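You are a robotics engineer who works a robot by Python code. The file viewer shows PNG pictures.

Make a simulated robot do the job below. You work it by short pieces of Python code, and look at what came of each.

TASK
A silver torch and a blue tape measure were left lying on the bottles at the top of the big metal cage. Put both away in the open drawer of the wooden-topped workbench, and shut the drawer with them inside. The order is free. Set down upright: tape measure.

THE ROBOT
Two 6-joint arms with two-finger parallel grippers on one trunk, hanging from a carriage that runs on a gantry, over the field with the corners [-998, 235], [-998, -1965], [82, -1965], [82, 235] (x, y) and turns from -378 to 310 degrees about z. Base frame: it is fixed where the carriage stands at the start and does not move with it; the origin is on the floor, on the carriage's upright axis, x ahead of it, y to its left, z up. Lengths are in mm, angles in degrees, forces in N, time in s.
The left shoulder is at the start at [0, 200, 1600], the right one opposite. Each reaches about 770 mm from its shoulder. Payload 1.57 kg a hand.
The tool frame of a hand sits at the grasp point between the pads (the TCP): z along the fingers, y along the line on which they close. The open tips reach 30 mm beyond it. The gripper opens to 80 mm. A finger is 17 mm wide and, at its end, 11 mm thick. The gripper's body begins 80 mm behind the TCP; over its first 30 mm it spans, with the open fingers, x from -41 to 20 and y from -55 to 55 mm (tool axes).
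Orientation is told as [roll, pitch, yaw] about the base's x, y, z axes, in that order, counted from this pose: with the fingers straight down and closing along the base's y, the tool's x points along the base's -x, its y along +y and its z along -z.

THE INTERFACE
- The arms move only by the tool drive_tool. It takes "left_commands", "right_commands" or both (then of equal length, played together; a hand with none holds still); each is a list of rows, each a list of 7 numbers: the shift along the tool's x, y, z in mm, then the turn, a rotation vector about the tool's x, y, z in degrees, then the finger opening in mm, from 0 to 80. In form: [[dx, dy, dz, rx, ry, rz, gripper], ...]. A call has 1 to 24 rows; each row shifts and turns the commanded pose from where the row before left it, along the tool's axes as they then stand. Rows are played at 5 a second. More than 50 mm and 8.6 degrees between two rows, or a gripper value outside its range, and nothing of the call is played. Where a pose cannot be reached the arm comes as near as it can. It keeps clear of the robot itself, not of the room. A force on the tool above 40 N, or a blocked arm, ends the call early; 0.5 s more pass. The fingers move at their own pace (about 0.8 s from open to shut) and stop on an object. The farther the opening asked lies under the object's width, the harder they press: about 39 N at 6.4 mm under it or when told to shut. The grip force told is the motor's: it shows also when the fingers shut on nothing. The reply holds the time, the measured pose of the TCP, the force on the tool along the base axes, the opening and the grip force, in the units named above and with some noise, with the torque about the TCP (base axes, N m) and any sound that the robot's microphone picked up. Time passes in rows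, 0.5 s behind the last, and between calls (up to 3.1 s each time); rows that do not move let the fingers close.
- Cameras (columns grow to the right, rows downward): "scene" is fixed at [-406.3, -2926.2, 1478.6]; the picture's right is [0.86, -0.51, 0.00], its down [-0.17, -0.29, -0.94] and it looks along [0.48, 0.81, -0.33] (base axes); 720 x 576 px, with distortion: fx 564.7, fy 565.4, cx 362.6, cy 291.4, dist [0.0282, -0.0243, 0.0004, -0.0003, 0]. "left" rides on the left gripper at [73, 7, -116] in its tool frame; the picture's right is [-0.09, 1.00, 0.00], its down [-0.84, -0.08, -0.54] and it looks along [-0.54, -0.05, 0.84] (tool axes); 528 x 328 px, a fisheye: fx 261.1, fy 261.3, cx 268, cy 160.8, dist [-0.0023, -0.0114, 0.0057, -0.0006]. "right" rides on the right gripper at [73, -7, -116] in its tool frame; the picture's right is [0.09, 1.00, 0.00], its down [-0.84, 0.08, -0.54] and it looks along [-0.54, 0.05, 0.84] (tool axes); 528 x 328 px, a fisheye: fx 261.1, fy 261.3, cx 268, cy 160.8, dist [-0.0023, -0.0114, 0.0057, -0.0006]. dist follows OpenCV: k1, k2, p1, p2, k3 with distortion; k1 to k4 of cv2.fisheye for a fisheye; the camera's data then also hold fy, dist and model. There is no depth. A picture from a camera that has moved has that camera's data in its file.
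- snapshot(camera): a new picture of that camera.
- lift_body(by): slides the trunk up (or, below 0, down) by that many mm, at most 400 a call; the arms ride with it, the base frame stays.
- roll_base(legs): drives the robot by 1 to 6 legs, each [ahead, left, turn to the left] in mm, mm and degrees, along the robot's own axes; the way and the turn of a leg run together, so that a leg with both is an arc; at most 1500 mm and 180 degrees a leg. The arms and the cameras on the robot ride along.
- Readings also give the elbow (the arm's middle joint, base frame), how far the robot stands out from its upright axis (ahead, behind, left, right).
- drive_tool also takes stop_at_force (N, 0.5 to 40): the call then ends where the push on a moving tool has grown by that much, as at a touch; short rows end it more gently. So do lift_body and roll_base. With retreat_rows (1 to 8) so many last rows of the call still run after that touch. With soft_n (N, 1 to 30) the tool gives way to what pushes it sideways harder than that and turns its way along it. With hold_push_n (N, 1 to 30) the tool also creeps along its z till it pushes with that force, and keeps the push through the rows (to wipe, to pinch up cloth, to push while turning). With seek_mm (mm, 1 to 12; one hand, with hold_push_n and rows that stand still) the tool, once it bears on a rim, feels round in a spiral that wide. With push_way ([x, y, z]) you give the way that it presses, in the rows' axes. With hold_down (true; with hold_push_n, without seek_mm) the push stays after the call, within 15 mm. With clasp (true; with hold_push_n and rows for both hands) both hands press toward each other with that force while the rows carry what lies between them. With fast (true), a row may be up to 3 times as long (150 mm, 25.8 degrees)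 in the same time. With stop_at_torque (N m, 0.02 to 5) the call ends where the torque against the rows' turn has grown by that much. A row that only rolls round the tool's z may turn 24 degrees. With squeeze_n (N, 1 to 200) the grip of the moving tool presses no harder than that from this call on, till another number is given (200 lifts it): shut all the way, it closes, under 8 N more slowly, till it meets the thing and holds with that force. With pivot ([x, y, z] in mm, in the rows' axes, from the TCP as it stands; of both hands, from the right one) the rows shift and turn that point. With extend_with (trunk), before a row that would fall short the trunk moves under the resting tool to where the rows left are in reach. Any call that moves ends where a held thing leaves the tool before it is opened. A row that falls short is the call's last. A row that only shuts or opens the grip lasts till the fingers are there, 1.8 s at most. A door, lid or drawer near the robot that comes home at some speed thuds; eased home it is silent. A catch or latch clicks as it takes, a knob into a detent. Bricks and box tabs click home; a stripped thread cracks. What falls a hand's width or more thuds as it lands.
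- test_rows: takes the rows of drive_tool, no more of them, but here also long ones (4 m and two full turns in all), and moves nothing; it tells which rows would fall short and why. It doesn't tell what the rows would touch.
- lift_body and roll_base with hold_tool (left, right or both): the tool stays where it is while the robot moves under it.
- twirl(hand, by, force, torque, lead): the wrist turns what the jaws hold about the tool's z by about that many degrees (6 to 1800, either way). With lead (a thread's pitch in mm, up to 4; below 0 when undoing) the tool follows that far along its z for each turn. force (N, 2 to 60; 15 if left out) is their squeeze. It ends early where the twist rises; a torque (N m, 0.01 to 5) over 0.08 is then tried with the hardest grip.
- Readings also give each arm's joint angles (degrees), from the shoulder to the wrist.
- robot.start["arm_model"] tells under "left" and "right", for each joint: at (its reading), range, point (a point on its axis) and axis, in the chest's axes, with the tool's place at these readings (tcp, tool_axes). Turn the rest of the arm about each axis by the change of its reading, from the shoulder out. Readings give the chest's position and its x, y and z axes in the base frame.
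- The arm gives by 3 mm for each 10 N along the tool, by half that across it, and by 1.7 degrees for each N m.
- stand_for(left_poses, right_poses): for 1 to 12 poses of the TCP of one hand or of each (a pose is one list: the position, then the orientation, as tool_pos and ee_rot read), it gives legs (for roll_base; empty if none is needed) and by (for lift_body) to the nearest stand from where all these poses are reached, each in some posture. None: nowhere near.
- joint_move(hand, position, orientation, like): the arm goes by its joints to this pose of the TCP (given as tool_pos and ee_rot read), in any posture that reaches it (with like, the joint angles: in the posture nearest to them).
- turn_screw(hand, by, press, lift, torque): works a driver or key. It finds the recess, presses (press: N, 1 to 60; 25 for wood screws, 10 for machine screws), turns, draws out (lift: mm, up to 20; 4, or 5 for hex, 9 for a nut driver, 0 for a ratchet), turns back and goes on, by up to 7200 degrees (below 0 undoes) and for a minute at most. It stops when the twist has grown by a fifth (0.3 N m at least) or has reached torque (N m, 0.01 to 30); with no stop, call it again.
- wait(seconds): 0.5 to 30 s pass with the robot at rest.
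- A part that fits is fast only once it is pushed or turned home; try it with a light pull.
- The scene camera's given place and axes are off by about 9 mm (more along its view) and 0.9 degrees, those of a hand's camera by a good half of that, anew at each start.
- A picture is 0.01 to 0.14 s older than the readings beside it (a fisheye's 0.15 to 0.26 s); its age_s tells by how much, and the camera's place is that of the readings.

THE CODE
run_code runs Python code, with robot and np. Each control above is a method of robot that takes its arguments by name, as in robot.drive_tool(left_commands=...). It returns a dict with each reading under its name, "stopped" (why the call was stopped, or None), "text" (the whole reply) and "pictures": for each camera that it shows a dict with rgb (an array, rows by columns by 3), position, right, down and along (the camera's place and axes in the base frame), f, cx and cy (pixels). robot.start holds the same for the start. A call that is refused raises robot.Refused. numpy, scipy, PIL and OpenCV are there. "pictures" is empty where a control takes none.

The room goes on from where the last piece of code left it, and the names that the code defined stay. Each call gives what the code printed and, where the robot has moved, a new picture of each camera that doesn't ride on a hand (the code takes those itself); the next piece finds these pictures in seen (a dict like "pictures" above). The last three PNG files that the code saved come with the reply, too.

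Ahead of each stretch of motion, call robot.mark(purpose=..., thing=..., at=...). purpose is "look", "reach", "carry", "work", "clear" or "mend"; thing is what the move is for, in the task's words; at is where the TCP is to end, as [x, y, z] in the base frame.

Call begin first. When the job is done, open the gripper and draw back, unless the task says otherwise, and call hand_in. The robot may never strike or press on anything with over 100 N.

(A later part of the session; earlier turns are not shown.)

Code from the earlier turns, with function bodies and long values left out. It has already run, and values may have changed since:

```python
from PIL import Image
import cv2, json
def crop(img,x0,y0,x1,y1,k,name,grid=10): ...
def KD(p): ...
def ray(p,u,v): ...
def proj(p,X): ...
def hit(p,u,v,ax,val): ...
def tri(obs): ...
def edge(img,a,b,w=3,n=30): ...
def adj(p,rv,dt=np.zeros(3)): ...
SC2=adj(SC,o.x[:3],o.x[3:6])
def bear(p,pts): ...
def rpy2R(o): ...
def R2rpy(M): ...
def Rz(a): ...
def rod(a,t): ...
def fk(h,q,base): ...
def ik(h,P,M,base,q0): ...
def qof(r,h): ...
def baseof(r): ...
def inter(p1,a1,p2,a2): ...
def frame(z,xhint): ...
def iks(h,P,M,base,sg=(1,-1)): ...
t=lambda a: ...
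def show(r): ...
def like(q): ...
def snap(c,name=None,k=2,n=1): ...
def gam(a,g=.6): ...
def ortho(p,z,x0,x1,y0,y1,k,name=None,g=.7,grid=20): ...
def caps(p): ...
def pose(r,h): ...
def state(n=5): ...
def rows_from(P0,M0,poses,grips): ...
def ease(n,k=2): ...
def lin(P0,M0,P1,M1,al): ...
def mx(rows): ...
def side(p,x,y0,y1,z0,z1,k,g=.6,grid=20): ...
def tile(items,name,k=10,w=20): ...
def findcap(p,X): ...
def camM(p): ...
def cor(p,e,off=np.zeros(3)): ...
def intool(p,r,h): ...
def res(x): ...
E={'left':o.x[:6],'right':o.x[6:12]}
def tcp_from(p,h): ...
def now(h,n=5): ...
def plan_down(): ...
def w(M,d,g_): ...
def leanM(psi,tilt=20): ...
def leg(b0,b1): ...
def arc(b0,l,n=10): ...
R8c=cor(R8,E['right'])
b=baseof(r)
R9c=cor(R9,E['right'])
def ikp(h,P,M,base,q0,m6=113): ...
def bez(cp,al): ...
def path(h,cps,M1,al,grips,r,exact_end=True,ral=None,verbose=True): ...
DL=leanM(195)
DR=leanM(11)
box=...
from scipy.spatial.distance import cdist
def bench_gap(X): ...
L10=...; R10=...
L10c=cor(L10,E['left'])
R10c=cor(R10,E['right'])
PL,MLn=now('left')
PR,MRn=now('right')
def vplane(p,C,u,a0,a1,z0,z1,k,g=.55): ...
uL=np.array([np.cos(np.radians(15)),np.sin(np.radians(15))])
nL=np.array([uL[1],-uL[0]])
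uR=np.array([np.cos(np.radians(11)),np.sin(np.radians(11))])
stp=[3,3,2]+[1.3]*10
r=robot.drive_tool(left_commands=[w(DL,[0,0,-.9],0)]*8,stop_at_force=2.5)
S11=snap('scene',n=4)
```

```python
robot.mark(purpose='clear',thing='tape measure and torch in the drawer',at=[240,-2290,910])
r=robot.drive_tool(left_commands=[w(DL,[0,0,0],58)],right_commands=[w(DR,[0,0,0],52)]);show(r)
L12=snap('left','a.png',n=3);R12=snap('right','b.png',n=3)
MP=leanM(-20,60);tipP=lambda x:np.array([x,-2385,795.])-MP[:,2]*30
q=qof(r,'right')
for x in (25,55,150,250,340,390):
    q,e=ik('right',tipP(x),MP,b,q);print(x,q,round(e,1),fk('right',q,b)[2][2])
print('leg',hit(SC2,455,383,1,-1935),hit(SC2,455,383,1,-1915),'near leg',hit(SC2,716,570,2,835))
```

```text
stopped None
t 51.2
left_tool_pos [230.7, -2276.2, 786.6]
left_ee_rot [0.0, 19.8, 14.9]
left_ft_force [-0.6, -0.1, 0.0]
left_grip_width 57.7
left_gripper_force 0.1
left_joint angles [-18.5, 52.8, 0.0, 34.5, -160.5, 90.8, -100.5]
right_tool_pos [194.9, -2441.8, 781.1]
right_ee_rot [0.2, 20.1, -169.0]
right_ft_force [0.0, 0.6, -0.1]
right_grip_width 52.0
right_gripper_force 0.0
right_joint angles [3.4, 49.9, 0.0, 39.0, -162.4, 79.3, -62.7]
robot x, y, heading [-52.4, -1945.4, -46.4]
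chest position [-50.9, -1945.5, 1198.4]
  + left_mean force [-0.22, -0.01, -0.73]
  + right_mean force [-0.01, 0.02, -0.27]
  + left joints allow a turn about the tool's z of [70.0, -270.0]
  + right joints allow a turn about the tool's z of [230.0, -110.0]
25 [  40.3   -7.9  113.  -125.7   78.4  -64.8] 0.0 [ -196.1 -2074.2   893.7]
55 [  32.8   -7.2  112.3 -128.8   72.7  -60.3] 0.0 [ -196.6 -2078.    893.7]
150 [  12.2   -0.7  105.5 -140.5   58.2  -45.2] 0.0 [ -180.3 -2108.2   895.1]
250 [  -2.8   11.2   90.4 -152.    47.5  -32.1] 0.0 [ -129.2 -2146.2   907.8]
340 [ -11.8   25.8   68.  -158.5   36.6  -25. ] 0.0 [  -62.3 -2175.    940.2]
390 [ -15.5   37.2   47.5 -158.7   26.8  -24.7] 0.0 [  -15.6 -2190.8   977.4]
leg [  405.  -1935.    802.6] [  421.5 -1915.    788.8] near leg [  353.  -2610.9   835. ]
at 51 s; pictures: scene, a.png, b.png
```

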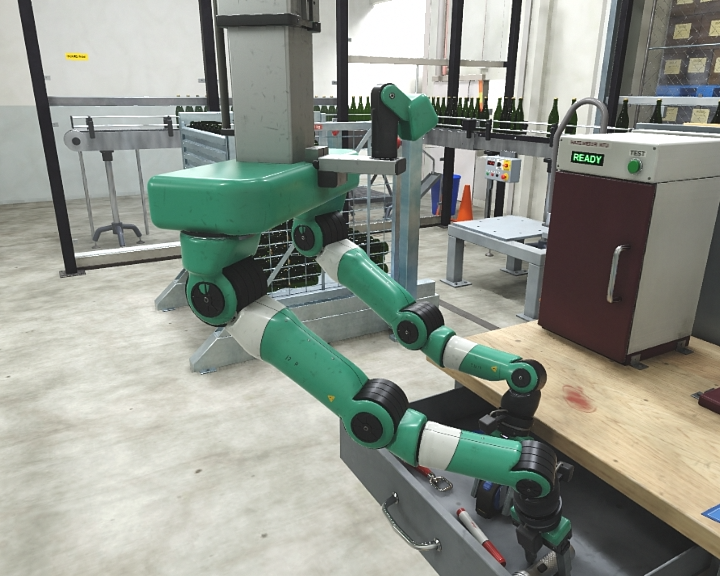

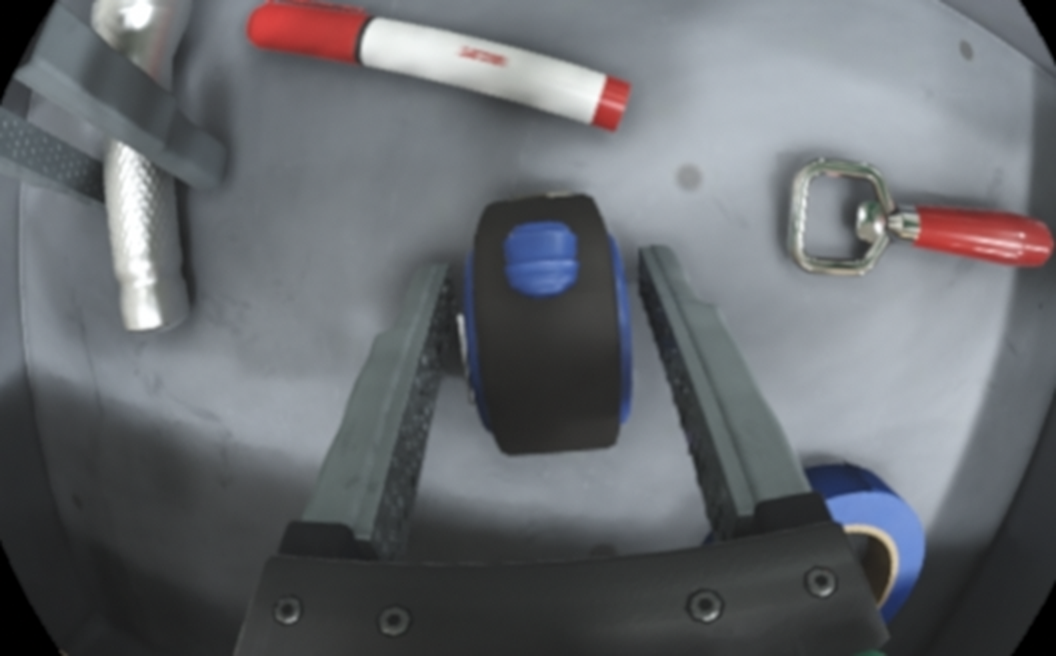

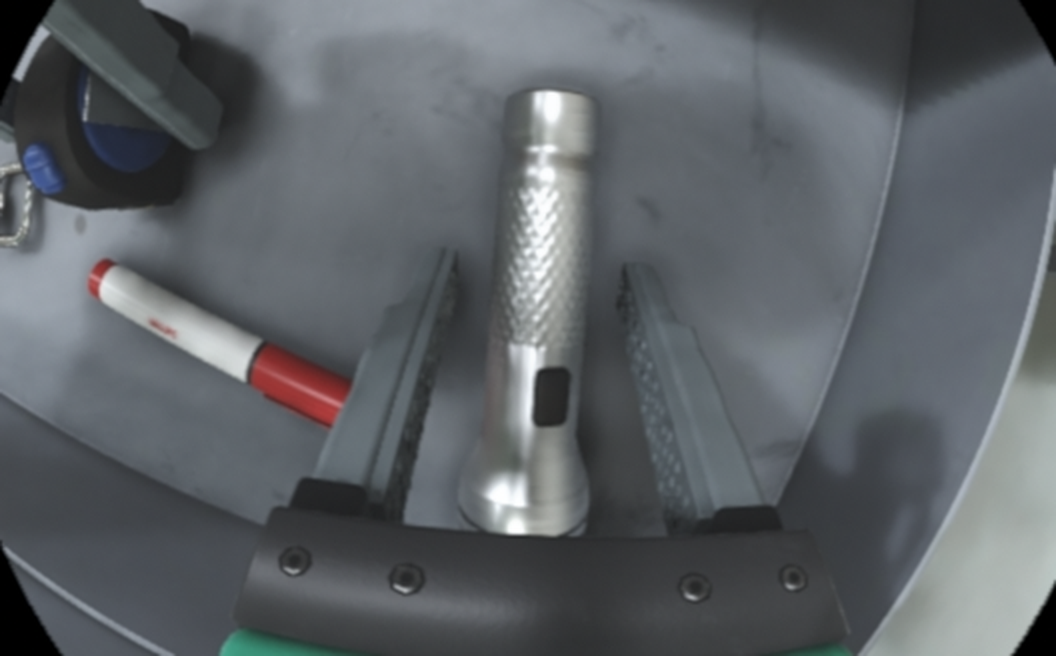

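```python
n=21;al=ease(n)
sm=lambda x,a,b_:(lambda u:u*u*(3-2*u))(np.clip((x-a)/(b_-a),0,1))
ral=np.clip((al-.14)/(.72-.14),0,1);ral=.5*ral+.5*sm(al,.14,.72)
gr=52*(1-np.clip((al-.25)/.3,0,1))
rr,pr=path('right',[[190,-2443,900],[175,-2440,990],[-50,-2385,990],[-45,-2366,840],tipP(36)],MP,al,gr,r,ral=ral)
ML_park=frame(leanM(205)[:,2]+.5*np.array([np.cos(np.radians(-58)),np.sin(np.radians(-58)),0]),leanM(205)[:,0])
all_=np.r_[ease(14),np.ones(n-14)]
rl,pl=path('left',[[232,-2280,880],[232,-2320,980],[330,-2290,1050]],ML_park,all_,58+22*sm(all_,.35,.9),r,ral=sm(all_,.25,1),exact_end=False)
fing=np.array([[x,y,z] for x in(-9,9) for y in(-37,37) for z in(30,0,-40,-80)])
def panel_gap(X): return np.min(np.hypot(np.maximum(0,np.maximum(53-X[:,0],X[:,0]-73)),np.maximum(0,X[:,2]-854)))
print('panel',[round(panel_gap(p+np.r_[box,fing*[1,(g_/2+11)/37,1]]@m.T)) for (p,m),g_ in zip(pr,gr)])
print('gap',[round(cdist(a[0]+np.r_[box,fing]@a[1].T,c[0]+np.r_[box,fing]@c[1].T).min()) for a,c in zip(pl,pr)])
print('bench',[round(bench_gap(p+np.r_[box,fing]@m.T)) for p,m in pl])
print('handle',tri([(SC2,418,547),(R8c,198,177)]),hit(SC2,438,544,0,53),hit(SC2,420,547,2,795))
cm=dict(left_commands=rl,right_commands=rr);print(mx(rl),mx(rr),robot.test_rows(**cm)['text'])
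```

```text
r [  194.3 -2442.7   787.9] [   3.5   49.7   41.5 -162.6   81.5  -62.1] 0.0
r [  193.5 -2442.6   803. ] [   3.6   49.    46.5 -162.7   85.7  -60.9] 0.0
r [  191.3 -2442.4   825.4] [   3.7   48.6   52.9 -162.7   91.4  -59.3] 0.0
r [  187.4 -2441.6   847.6] [   4.2   47.7   59.8 -162.1   96.7  -57.5] 0.0
r [  180.9 -2440.3   869.2] [   5.4   45.4   69.1 -160.2  101.1  -54.5] 0.0
r [  171.3 -2438.    889.4] [   7.    42.5   78.7 -157.5  104.6  -51. ] 0.0
r [  158.1 -2434.7   907.4] [   9.2   39.2   88.3 -154.4  107.1  -47.1] 0.0
r [  141.5 -2430.5   922.1] [  11.8   35.5   97.6 -150.9  108.5  -43.3] 0.0
r [  122.3 -2425.4   932.7] [  15.    31.2  106.3 -147.3  108.6  -39.8] 0.0
r [  101.5 -2419.6   939. ] [  18.6   26.4  113.9 -143.7  107.5  -37.1] 0.0
r [   79.9 -2413.3   941. ] [  22.7   21.2  120.3 -140.1  105.2  -35.5] 0.0
r [   58.5 -2406.8   938.8] [  27.    15.6  125.1 -136.7  102.1  -35.5] 0.0
r [   37.9 -2400.2   932.4] [  31.5   10.   128.2 -133.4   98.5  -37.1] 0.0
r [   19.1 -2393.6   921.9] [  36.     4.7  129.6 -130.1   95.1  -40.4] 0.0
r [    3.1 -2387.4   907.4] [  39.9    0.4  129.2 -127.4   92.9  -44.9] 0.0
r [   -8.7 -2381.8   889.1] [  42.7   -2.5  127.5 -126.    91.9  -50. ] 0.0
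r [  -14.8 -2377.3   867.9] [  44.2   -5.1  124.6 -125.2   89.8  -55.2] 0.0
r [  -13.7 -2374.6   845.6] [  43.9   -7.   120.9 -125.2   86.3  -59.6] 0.0
r [   -4.8 -2374.    825. ] [  41.7   -8.   116.7 -125.7   81.6  -62.6] 0.0
r [    5.4 -2375.1   814.1] [  39.1   -8.   114.1 -126.3   78.1  -63.4] 0.0
r [   11.6 -2376.1   810. ] [  37.6   -7.8  112.9 -126.8   76.3  -63.3] 0.0
l [  229.2 -2276.8   795.1] [ -18.6   52.5   37.5 -160.5   93.3  -99.6] 0.0
l [  229.7 -2278.1   811.6] [ -18.6   52.3   41.8 -160.4   97.3  -98.2] 0.0
l [  230.8 -2281.1   836.1] [ -18.7   53.3   45.7 -160.1  101.9  -96.4] 0.0
l [  232.5 -2284.8   860.6] [ -18.7   55.1   47.7 -159.8  105.4  -95.1] 0.0
l [  235.2 -2288.9   884.8] [ -18.6   56.4   51.  -159.4  108.7  -93.2] 0.0
l [  239.4 -2292.9   908.9] [ -18.4   56.3   57.1 -159.   111.7  -90.3] 0.0
l [  245.5 -2296.6   932.6] [ -16.5   54.6   65.5 -154.9  113.   -86.9] 3.6
l [  253.7 -2299.4   955.8] [ -15.4   51.1   77.8 -153.9  113.   -82.8] 6.4
l [  264.5 -2300.9   978. ] [ -14.7   50.3   84.5 -154.6  113.   -80.1] 6.9
l [  277.8 -2300.8   998.9] [ -13.7   50.5   88.9 -155.5  113.   -78.3] 6.7
l [  293.4 -2298.9  1018. ] [ -12.3   51.2   91.7 -156.1  113.   -77.3] 6.4
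l [  311.  -2295.3  1035. ] [ -10.4   52.4   93.  -155.7  113.   -77.1] 6.5
l [  323.5 -2291.9  1045.2] [  -8.7   53.5   92.8 -154.7  113.   -77.4] 7.0
l [  330. -2290.  1050.] [  -7.7   54.1   92.4 -153.9  113.   -77.8] 7.4
l [  330. -2290.  1050.] [  -7.7   54.1   92.4 -153.9  113.   -77.8] 7.4
l [  330. -2290.  1050.] [  -7.7   54.1   92.4 -153.9  113.   -77.8] 7.4
l [  330. -2290.  1050.] [  -7.7   54.1   92.4 -153.9  113.   -77.8] 7.4
l [  330. -2290.  1050.] [  -7.7   54.1   92.4 -153.9  113.   -77.8] 7.4
l [  330. -2290.  1050.] [  -7.7   54.1   92.4 -153.9  113.   -77.8] 7.4
l [  330. -2290.  1050.] [  -7.7   54.1   92.4 -153.9  113.   -77.8] 7.4
l [  330. -2290.  1050.] [  -7.7   54.1   92.4 -153.9  113.   -77.8] 7.4
panel [43, 46, 54, 66, 78, 90, 89, 87, 78, 71, 64, 59, 54, 46, 40, 40, 36, 34, 25, 15, 9]
gap [81, 80, 79, 77, 79, 81, 86, 102, 123, 154, 183, 218, 249, 273, 290, 307, 320, 330, 334, 333, 328]
bench [18, 24, 33, 38, 55, 78, 82, 80, 84, 95, 96, 100, 104, 107, 107, 107, 107, 107, 107, 107, 107]
handle (array([   20.2, -2329.4,   794.8]), [4.9, 4.9]) [   53.  -2346.5   797.4] [   25.3 -2335.8   795. ]
(np.float64(24.8), np.float64(8.4)) (np.float64(22.6), np.float64(5.7)) every row is in reach
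at 51 s; pictures: scene
```

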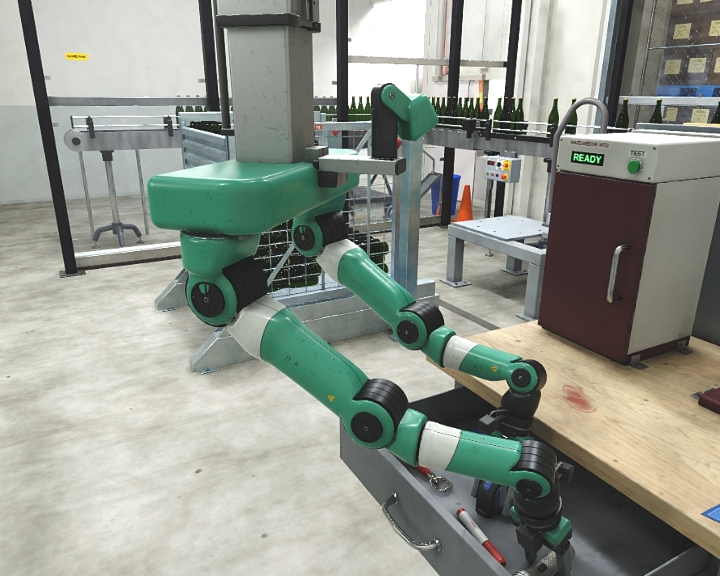

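```python
tipP=lambda x:np.array([x,-2394,795.])-MP[:,2]*30
rr,pr=path('right',[[190,-2443,900],[175,-2440,990],[-45,-2395,985],[-42,-2378,840],tipP(34)],MP,al,gr,r,ral=ral,verbose=False)
all_=np.r_[ease(17),np.ones(n-17)]
rl,pl=path('left',[[232,-2280,880],[232,-2325,980],[335,-2295,1045]],ML_park,all_,58+22*sm(all_,.35,.9),r,ral=sm(all_,.2,1),exact_end=False,verbose=False)
for i in range(17,n): rl[i]=[0,0,0,0,0,0,80]
cm=dict(left_commands=rl,right_commands=rr);tr=robot.test_rows(**cm)['text'];print(mx(rl),mx(rr),tr)
if tr.startswith('every'):
    robot.mark(purpose='reach',thing='front of the open drawer',at=tipP(34).tolist())
    r=robot.drive_tool(**cm);show(r)
    L13=snap('left','a.png',n=3);R13=snap('right','b.png',n=3);S13=snap('scene',n=4)
    crop(S13['rgb'],330,380,720,576,3,'c.png',20)
```

```text
(np.float64(19.8), np.float64(5.3)) (np.float64(22.2), np.float64(5.7)) every row is in reach
stopped None
t 55.9
left_tool_pos [336.3, -2296.5, 1044.2]
left_ee_rot [-30.1, 19.5, 25.4]
left_ft_force [-0.1, -0.2, -0.5]
left_grip_width 78.3
left_gripper_force 0.0
left_joint angles [-8.3, 56.2, 0.0, 87.0, -156.3, 112.6, -79.4]
right_tool_pos [9.3, -2385.9, 810.2]
right_ee_rot [-0.4, 60.2, 159.7]
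right_ft_force [0.8, 0.1, -0.1]
right_grip_width 0.0
right_gripper_force 30.2
right_joint angles [38.5, -6.2, 0.0, 111.0, -126.2, 76.8, -63.9]
robot x, y, heading [-52.4, -1945.4, -46.4]
chest position [-50.9, -1945.5, 1198.4]
  + left joints allow a turn about the tool's z of [90.0, -250.0]
  + right joints allow a turn about the tool's z of [230.0, -100.0]
at 56 s; pictures: scene, a.png, b.png, c.png
```

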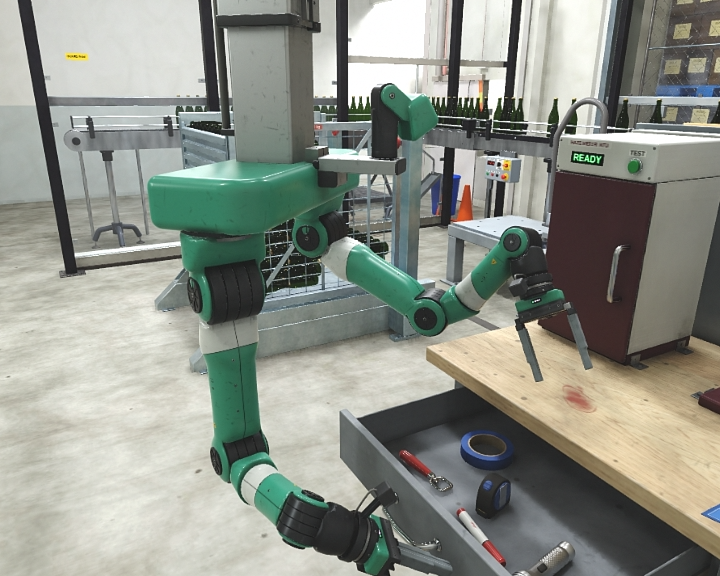

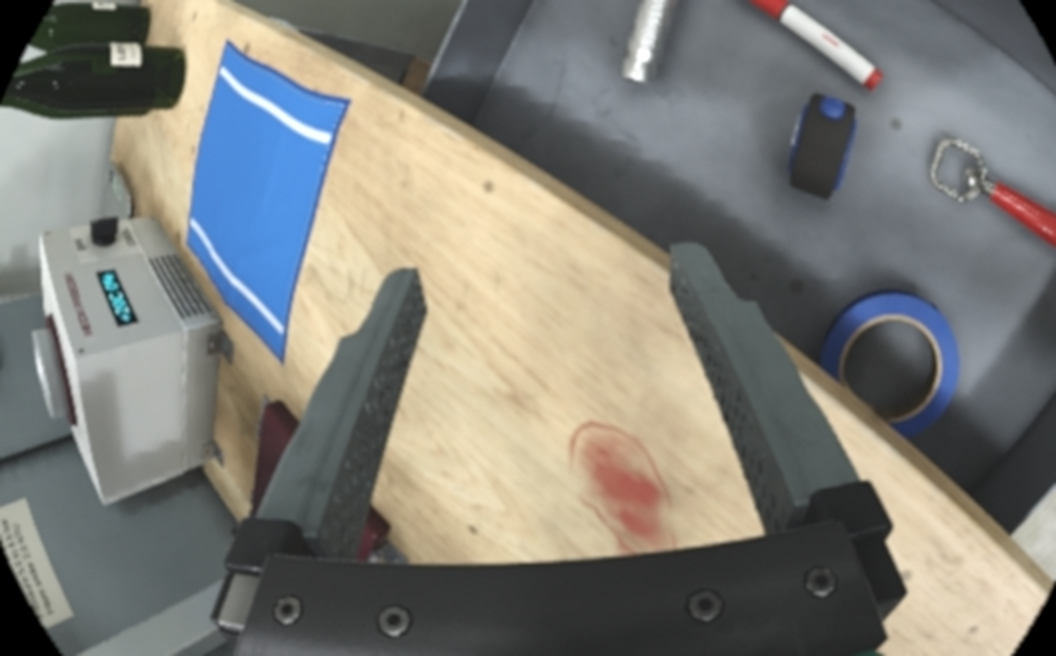

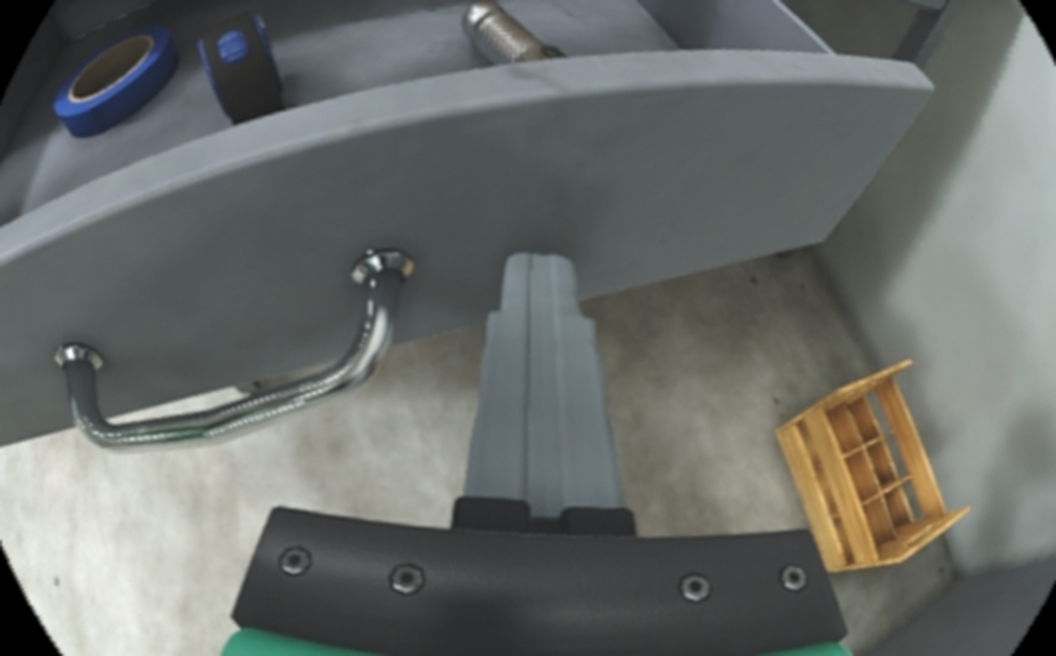

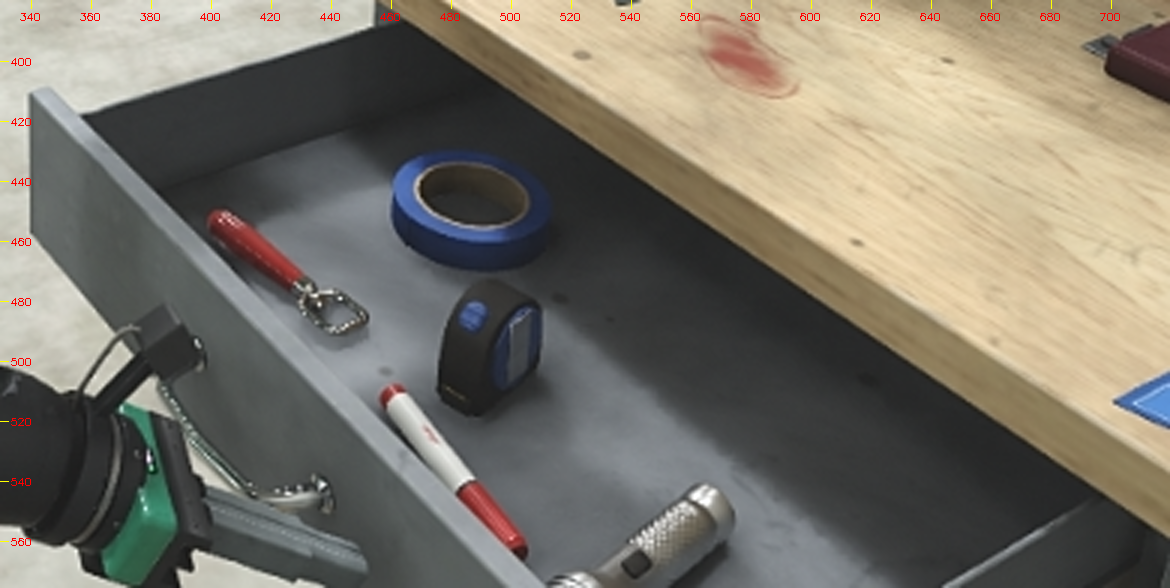

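```python
stp=[3,3,3,3.5,4.5,6,7.5,9,10.5,12,13.5,15,15.5,15.5,15.5,14.5,13,11.5,10,8.5,7,5.5,4,2]
print(sum(stp))
_,Mn=now('right')
robot.mark(purpose='work',thing='drawer: push it shut',at=tipP(350).tolist())
r=robot.drive_tool(right_commands=[w(Mn,[x,0,0],0) for x in stp]);show(r)
L14=snap('left','a.png',n=3);R14=snap('right','b.png',n=3);S14=snap('scene',n=4)
crop(S14['rgb'],330,340,720,576,3,'c.png',20)
```

```text
213.0
stopped None
t 61.0
left_tool_pos [334.9, -2296.5, 1043.2]
left_ee_rot [-30.1, 19.5, 25.4]
left_ft_force [-0.1, -0.3, 0.0]
left_grip_width 78.3
left_gripper_force 0.0
left_joint angles [-8.3, 56.2, 0.0, 87.0, -156.3, 112.6, -79.4]
right_tool_pos [221.4, -2384.5, 809.9]
right_ee_rot [-0.3, 59.9, 159.5]
right_ft_force [-3.2, -1.4, -2.3]
right_grip_width 0.0
right_gripper_force 30.5
right_joint angles [-1.4, 11.7, 0.0, 89.6, -150.5, 47.8, -33.7]
robot x, y, heading [-52.4, -1945.4, -46.4]
chest position [-51.6, -1945.5, 1198.4]
  + right joints allow a turn about the tool's z of [200.0, -130.0]
at 61 s; pictures: scene, a.png, b.png, c.png
```

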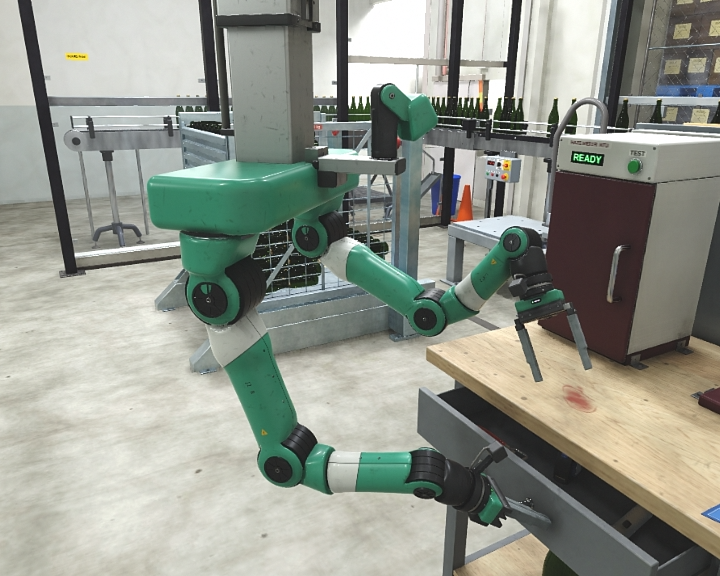

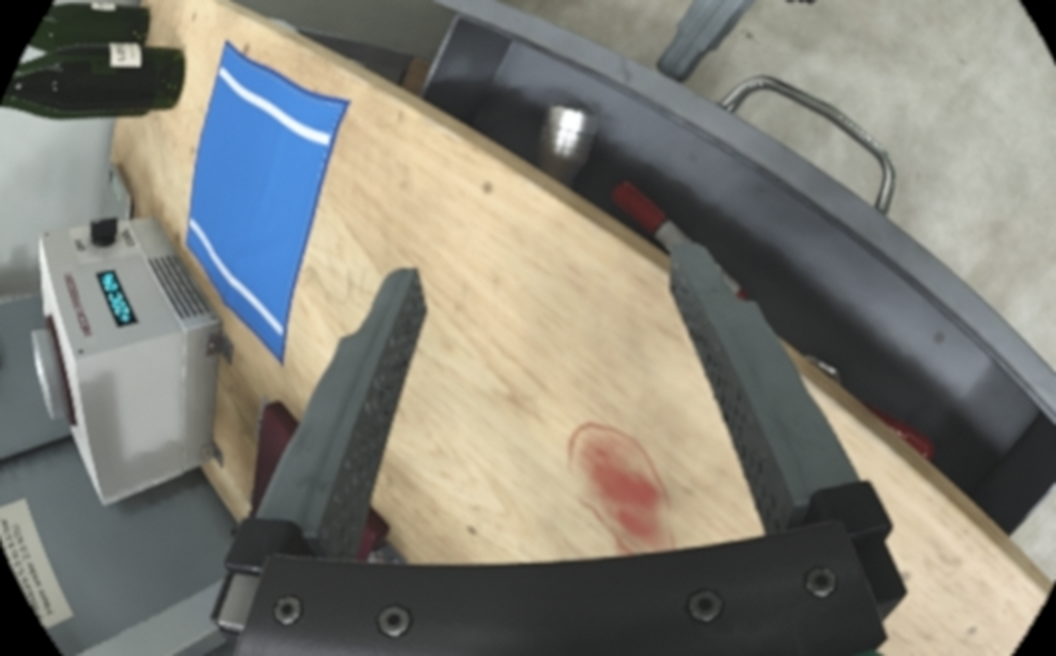

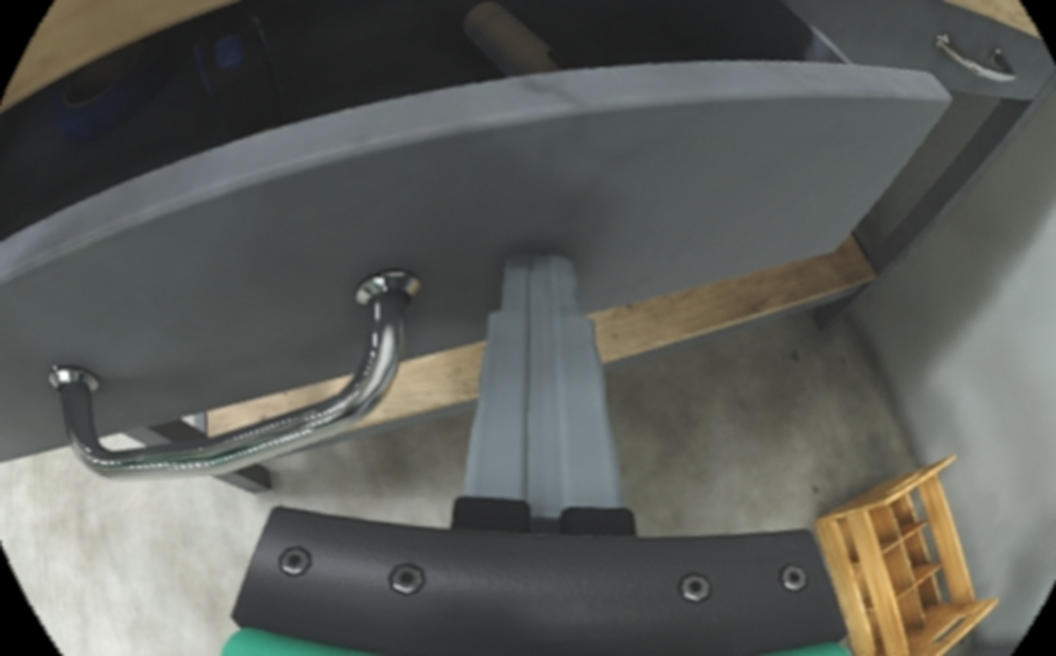

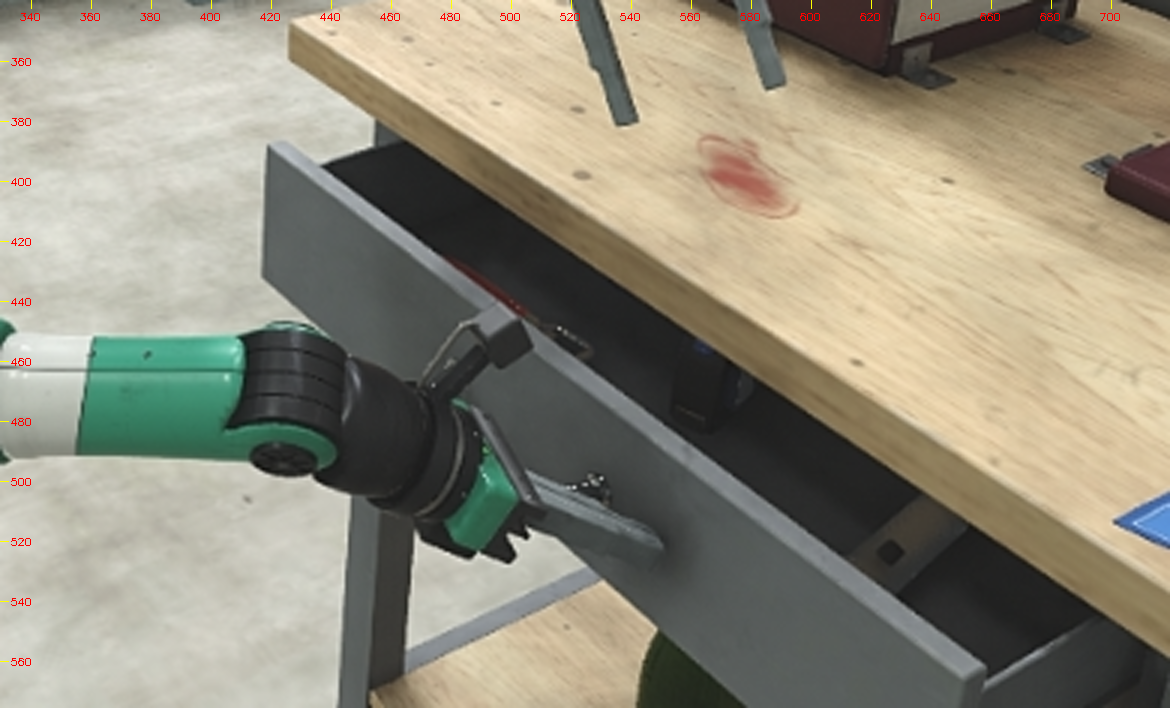

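```python
R14c=cor(R14,E['right'])
print('this face',hit(R14c,194,144,2,795),hit(R14c,37,189,2,795),'neighbour',hit(R14c,471,20,2,795),hit(R14c,500,27,2,795),hit(R14c,490,48,2,737),'leg',hit(SC2,445,530,1,-1925),hit(SC2,455,530,1,-1970))
_,Mn=now('right')
stp=[3,5]+[8]*11+[5,4,4,4,4,4,4,4,4,4,4]
cmd=[w(Mn,[x,0,0],0) for x in stp];tr=robot.test_rows(right_commands=cmd)['text'];print(sum(stp),len(stp),tr)
if tr.startswith('every'):
    r=robot.drive_tool(right_commands=cmd,stop_at_force=10);show(r);print(r['text'][-600:])
    L15=snap('left','a.png',n=3);R15=snap('right','b.png',n=3);S15=snap('scene',n=4)
    crop(S15['rgb'],400,340,720,576,4,'c.png',20)
```

```text
this face [  253.3 -2346.3   795. ] [  252.1 -2219.4   795. ] neighbour [  410.2 -2844.9   795. ] [  415.3 -3004.1   795. ] [  400.3 -2991.    737. ] leg [  410.9 -1925.    337.7] [  408.3 -1970.    374.5]
141 24 every row is in reach
stopped None
t 67.7
left_tool_pos [335.3, -2295.9, 1042.9]
left_ee_rot [-30.1, 19.5, 25.4]
left_ft_force [0.1, -0.4, 0.0]
left_grip_width 78.3
left_gripper_force 0.1
left_joint angles [-8.3, 56.2, 0.0, 87.0, -156.3, 112.6, -79.4]
right_tool_pos [362.9, -2381.8, 811.5]
right_ee_rot [-0.4, 60.1, 159.7]
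right_ft_force [0.0, -0.5, -1.3]
right_grip_width 0.0
right_gripper_force 30.5
right_joint angles [-14.6, 37.5, 0.0, 47.1, -156.9, 26.9, -26.5]
robot x, y, heading [-52.4, -1945.4, -46.4]
chest position [-50.8, -1945.5, 1198.4]
  + right joints allow a turn about the tool's z of [200.0, -140.0]
  + heard click
2.9, -2381.8, 811.5]
right_ee_rot: [-0.4, 60.1, 159.7]
right_ft_force: [0.0, -0.5, -1.3]
right_torque: [-0.02, -0.01, 0.0]
right_grip_width: 0.0
right_gripper_force: 30.5
right_joint angles: [-14.6, 37.5, 0.0, 47.1, -156.9, 26.9, -26.5]
right_elbow: [-15.7, -2192.9, 977.7]
right joints allow a turn about the tool's z of: [200.0, -140.0]
trunk travel left (down, up): [-199.0, 437.0]
robot x, y, heading: [-52.4, -1945.4, -46.4]
stands out: [634.0, 94.0, 271.0, 277.0]
chest position: [-50.8, -1945.5, 1198.4]
chest axes: [[0.6899, -0.7239, 0.0], [0.7239, 0.6899, 0.0], [0.0, 0.0, 1.0]]
heard: click
at 68 s; pictures: scene, a.png, b.png, c.png
```

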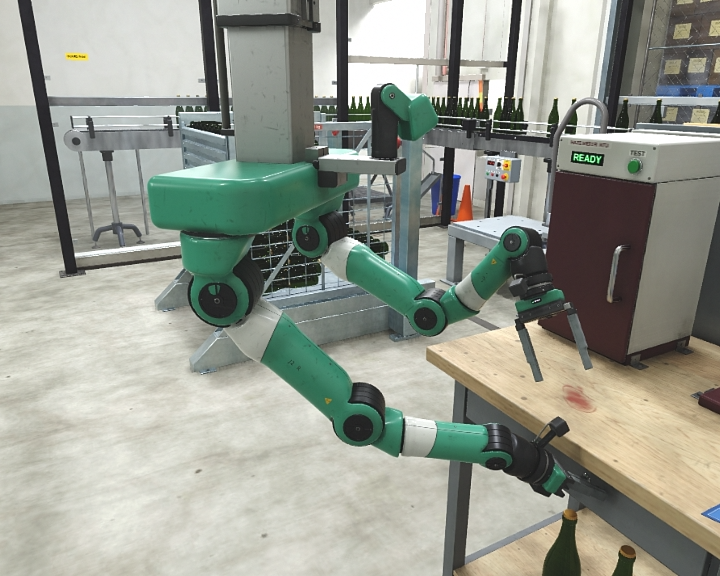

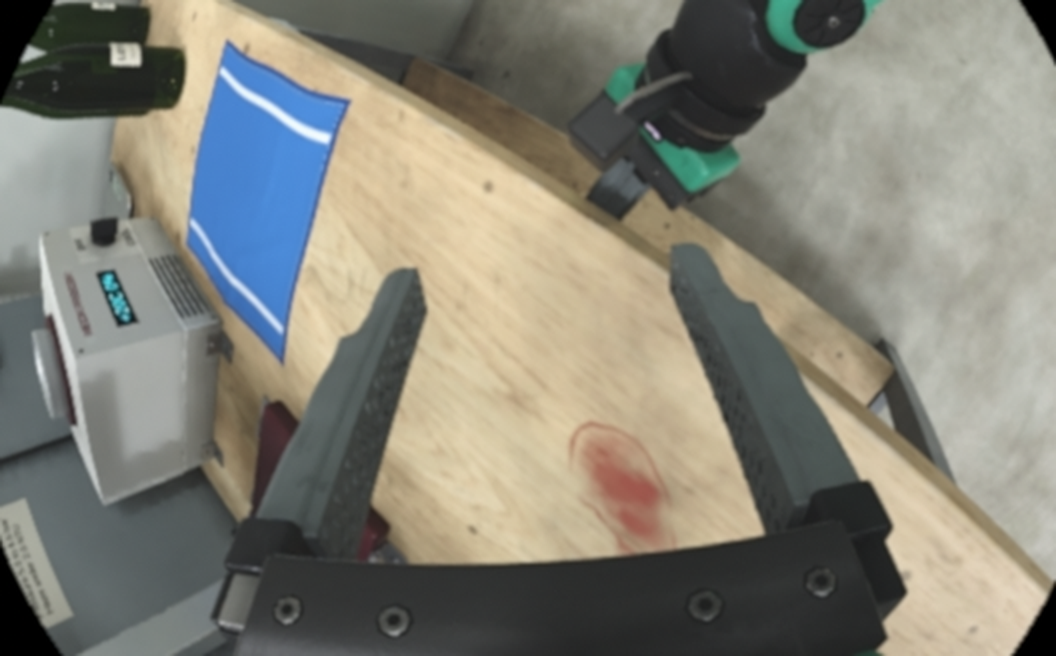

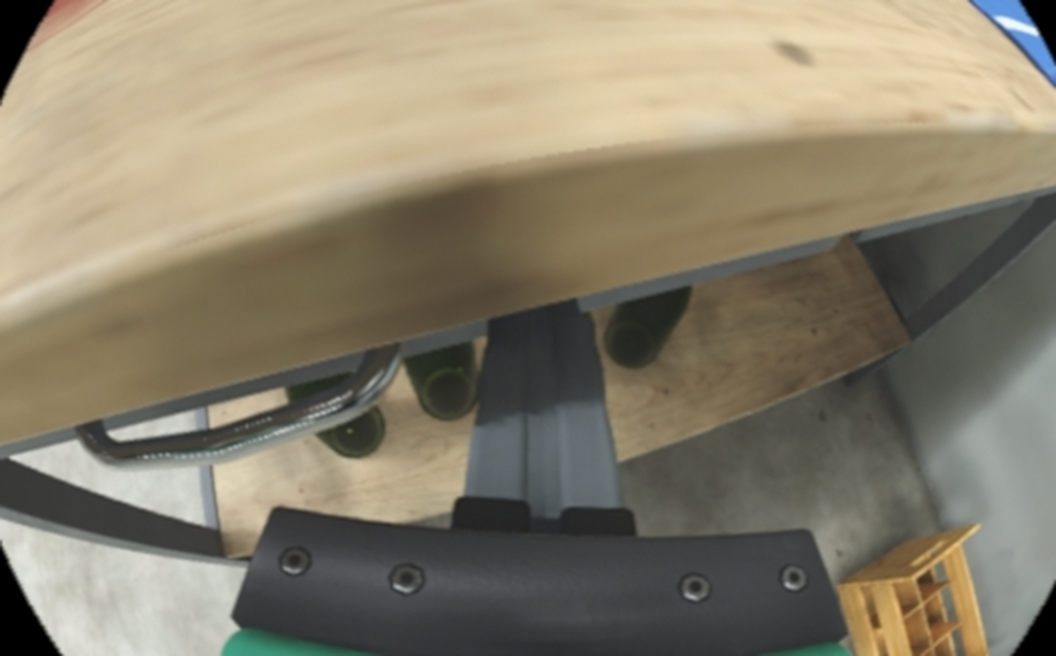

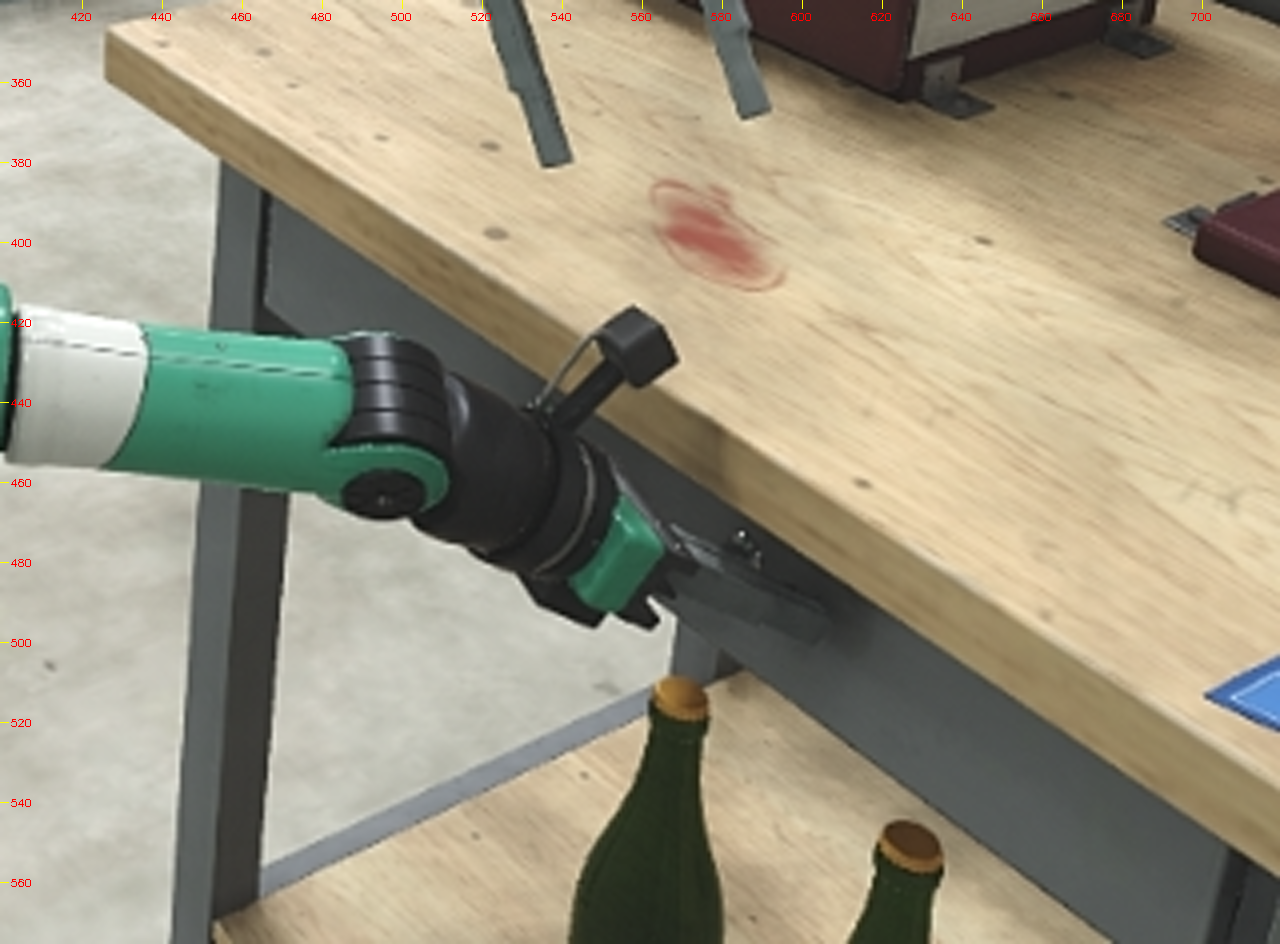

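```python
R15c=cor(R15,E['right'])
print('corner before',hit(SC2,340,457,2,737),hit(SC2,417,431.5,2,737),'now',hit(SC2,465.7,416,2,737))
Image.fromarray(ortho(R15c,737,330,480,-3000,-2200,1.7,g=.7,grid=50)).save('a.png')
crop(gam(R15['rgb'],.7),380,85,528,150,9,'b.png')
g2=R15['rgb'][...,0].astype(float)
for a_,b_ in(((310,151),(415,125)),((436,119),(500,104))):
    e1,e2,sd=edge(g2,a_,b_,w=2);print(hit(R15c,*e1,2,737),hit(R15c,*e2,2,737),sd)
```

```text
corner before [   55.  -1988.2   737. ] [  258.5 -1986.4   737. ] now [  402.4 -1987.1   737. ]
[  400.5 -2439.6   737. ] [  401.1 -2574.9   737. ] 0.814418375492096
[  401.5 -2615.9   737. ] [  402.7 -2818.4   737. ] 0.10836136341094971
at 68 s; pictures: a.png, b.png
```

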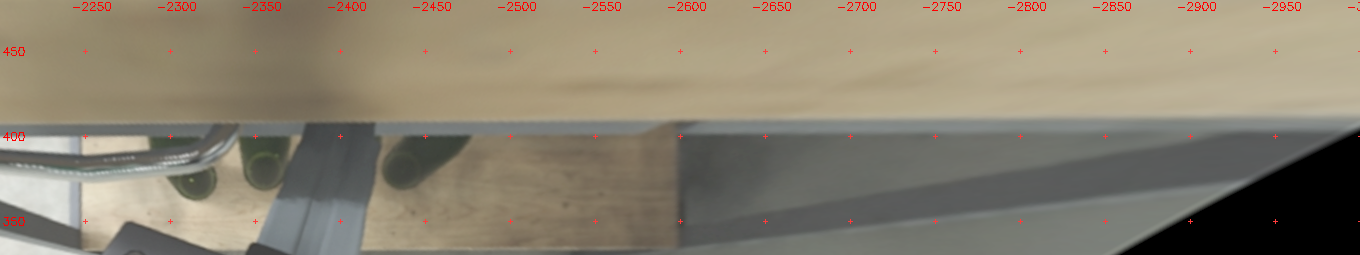

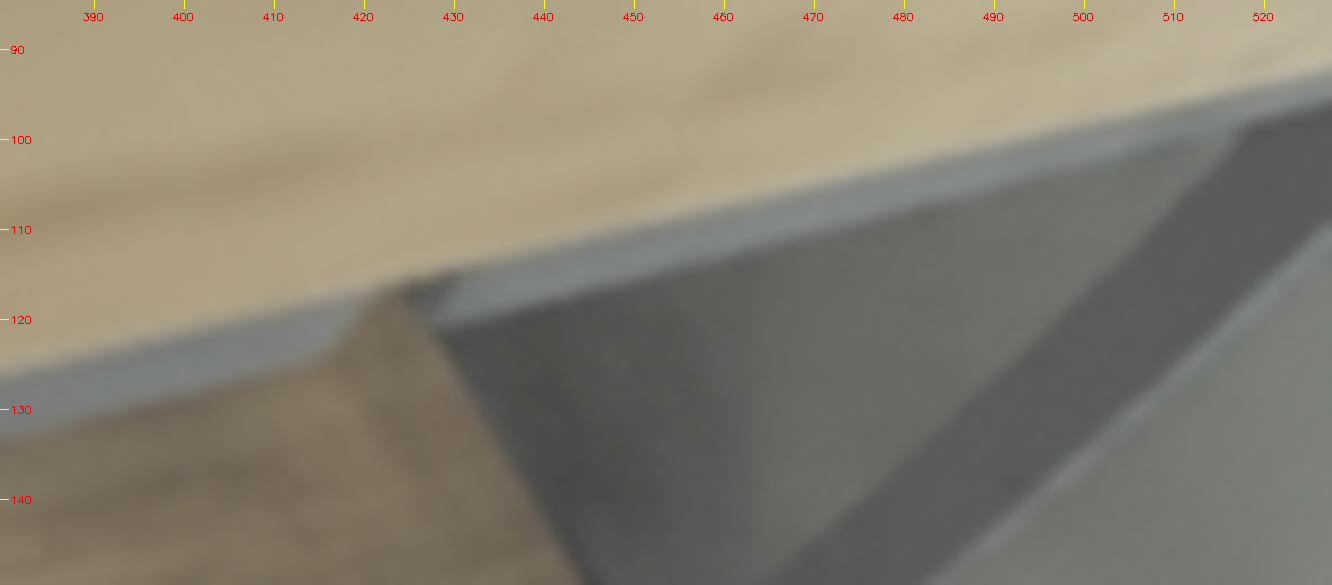

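```python
Pn,Mn=now('right');al=ease(8);d=np.diff(np.r_[0,al]);D=np.array([-190,0,35.])
cmd=[w(Mn,D*x,float(80*np.clip((a-.35)/.45,0,1))) for x,a in zip(d,al)]
tr=robot.test_rows(right_commands=cmd)['text'];print(tr)
if tr.startswith('every'):
    robot.mark(purpose='clear',thing='shut drawer',at=(Pn+D).tolist())
    r=robot.drive_tool(right_commands=cmd);show(r)
    R16=snap('right','b.png',n=3);S16=snap('scene','c.png',n=4)
```

```text
every row is in reach
stopped None
t 69.9
left_tool_pos [335.3, -2295.9, 1042.9]
left_ee_rot [-30.1, 19.5, 25.4]
left_ft_force [1.6, -0.5, -0.3]
left_grip_width 78.3
left_gripper_force 0.1
left_joint angles [-8.3, 56.2, 0.0, 87.0, -156.3, 112.6, -79.4]
right_tool_pos [173.6, -2383.4, 847.6]
right_ee_rot [-0.2, 60.0, 159.6]
right_ft_force [0.3, 0.4, -0.2]
right_grip_width 80.0
right_gripper_force 0.1
right_joint angles [5.0, 6.5, 0.0, 105.7, -148.8, 60.3, -33.4]
robot x, y, heading [-52.4, -1945.4, -46.4]
chest position [-50.9, -1945.5, 1198.4]
  + right joints allow a turn about the tool's z of [200.0, -130.0]
at 70 s; pictures: scene, b.png, c.png
```

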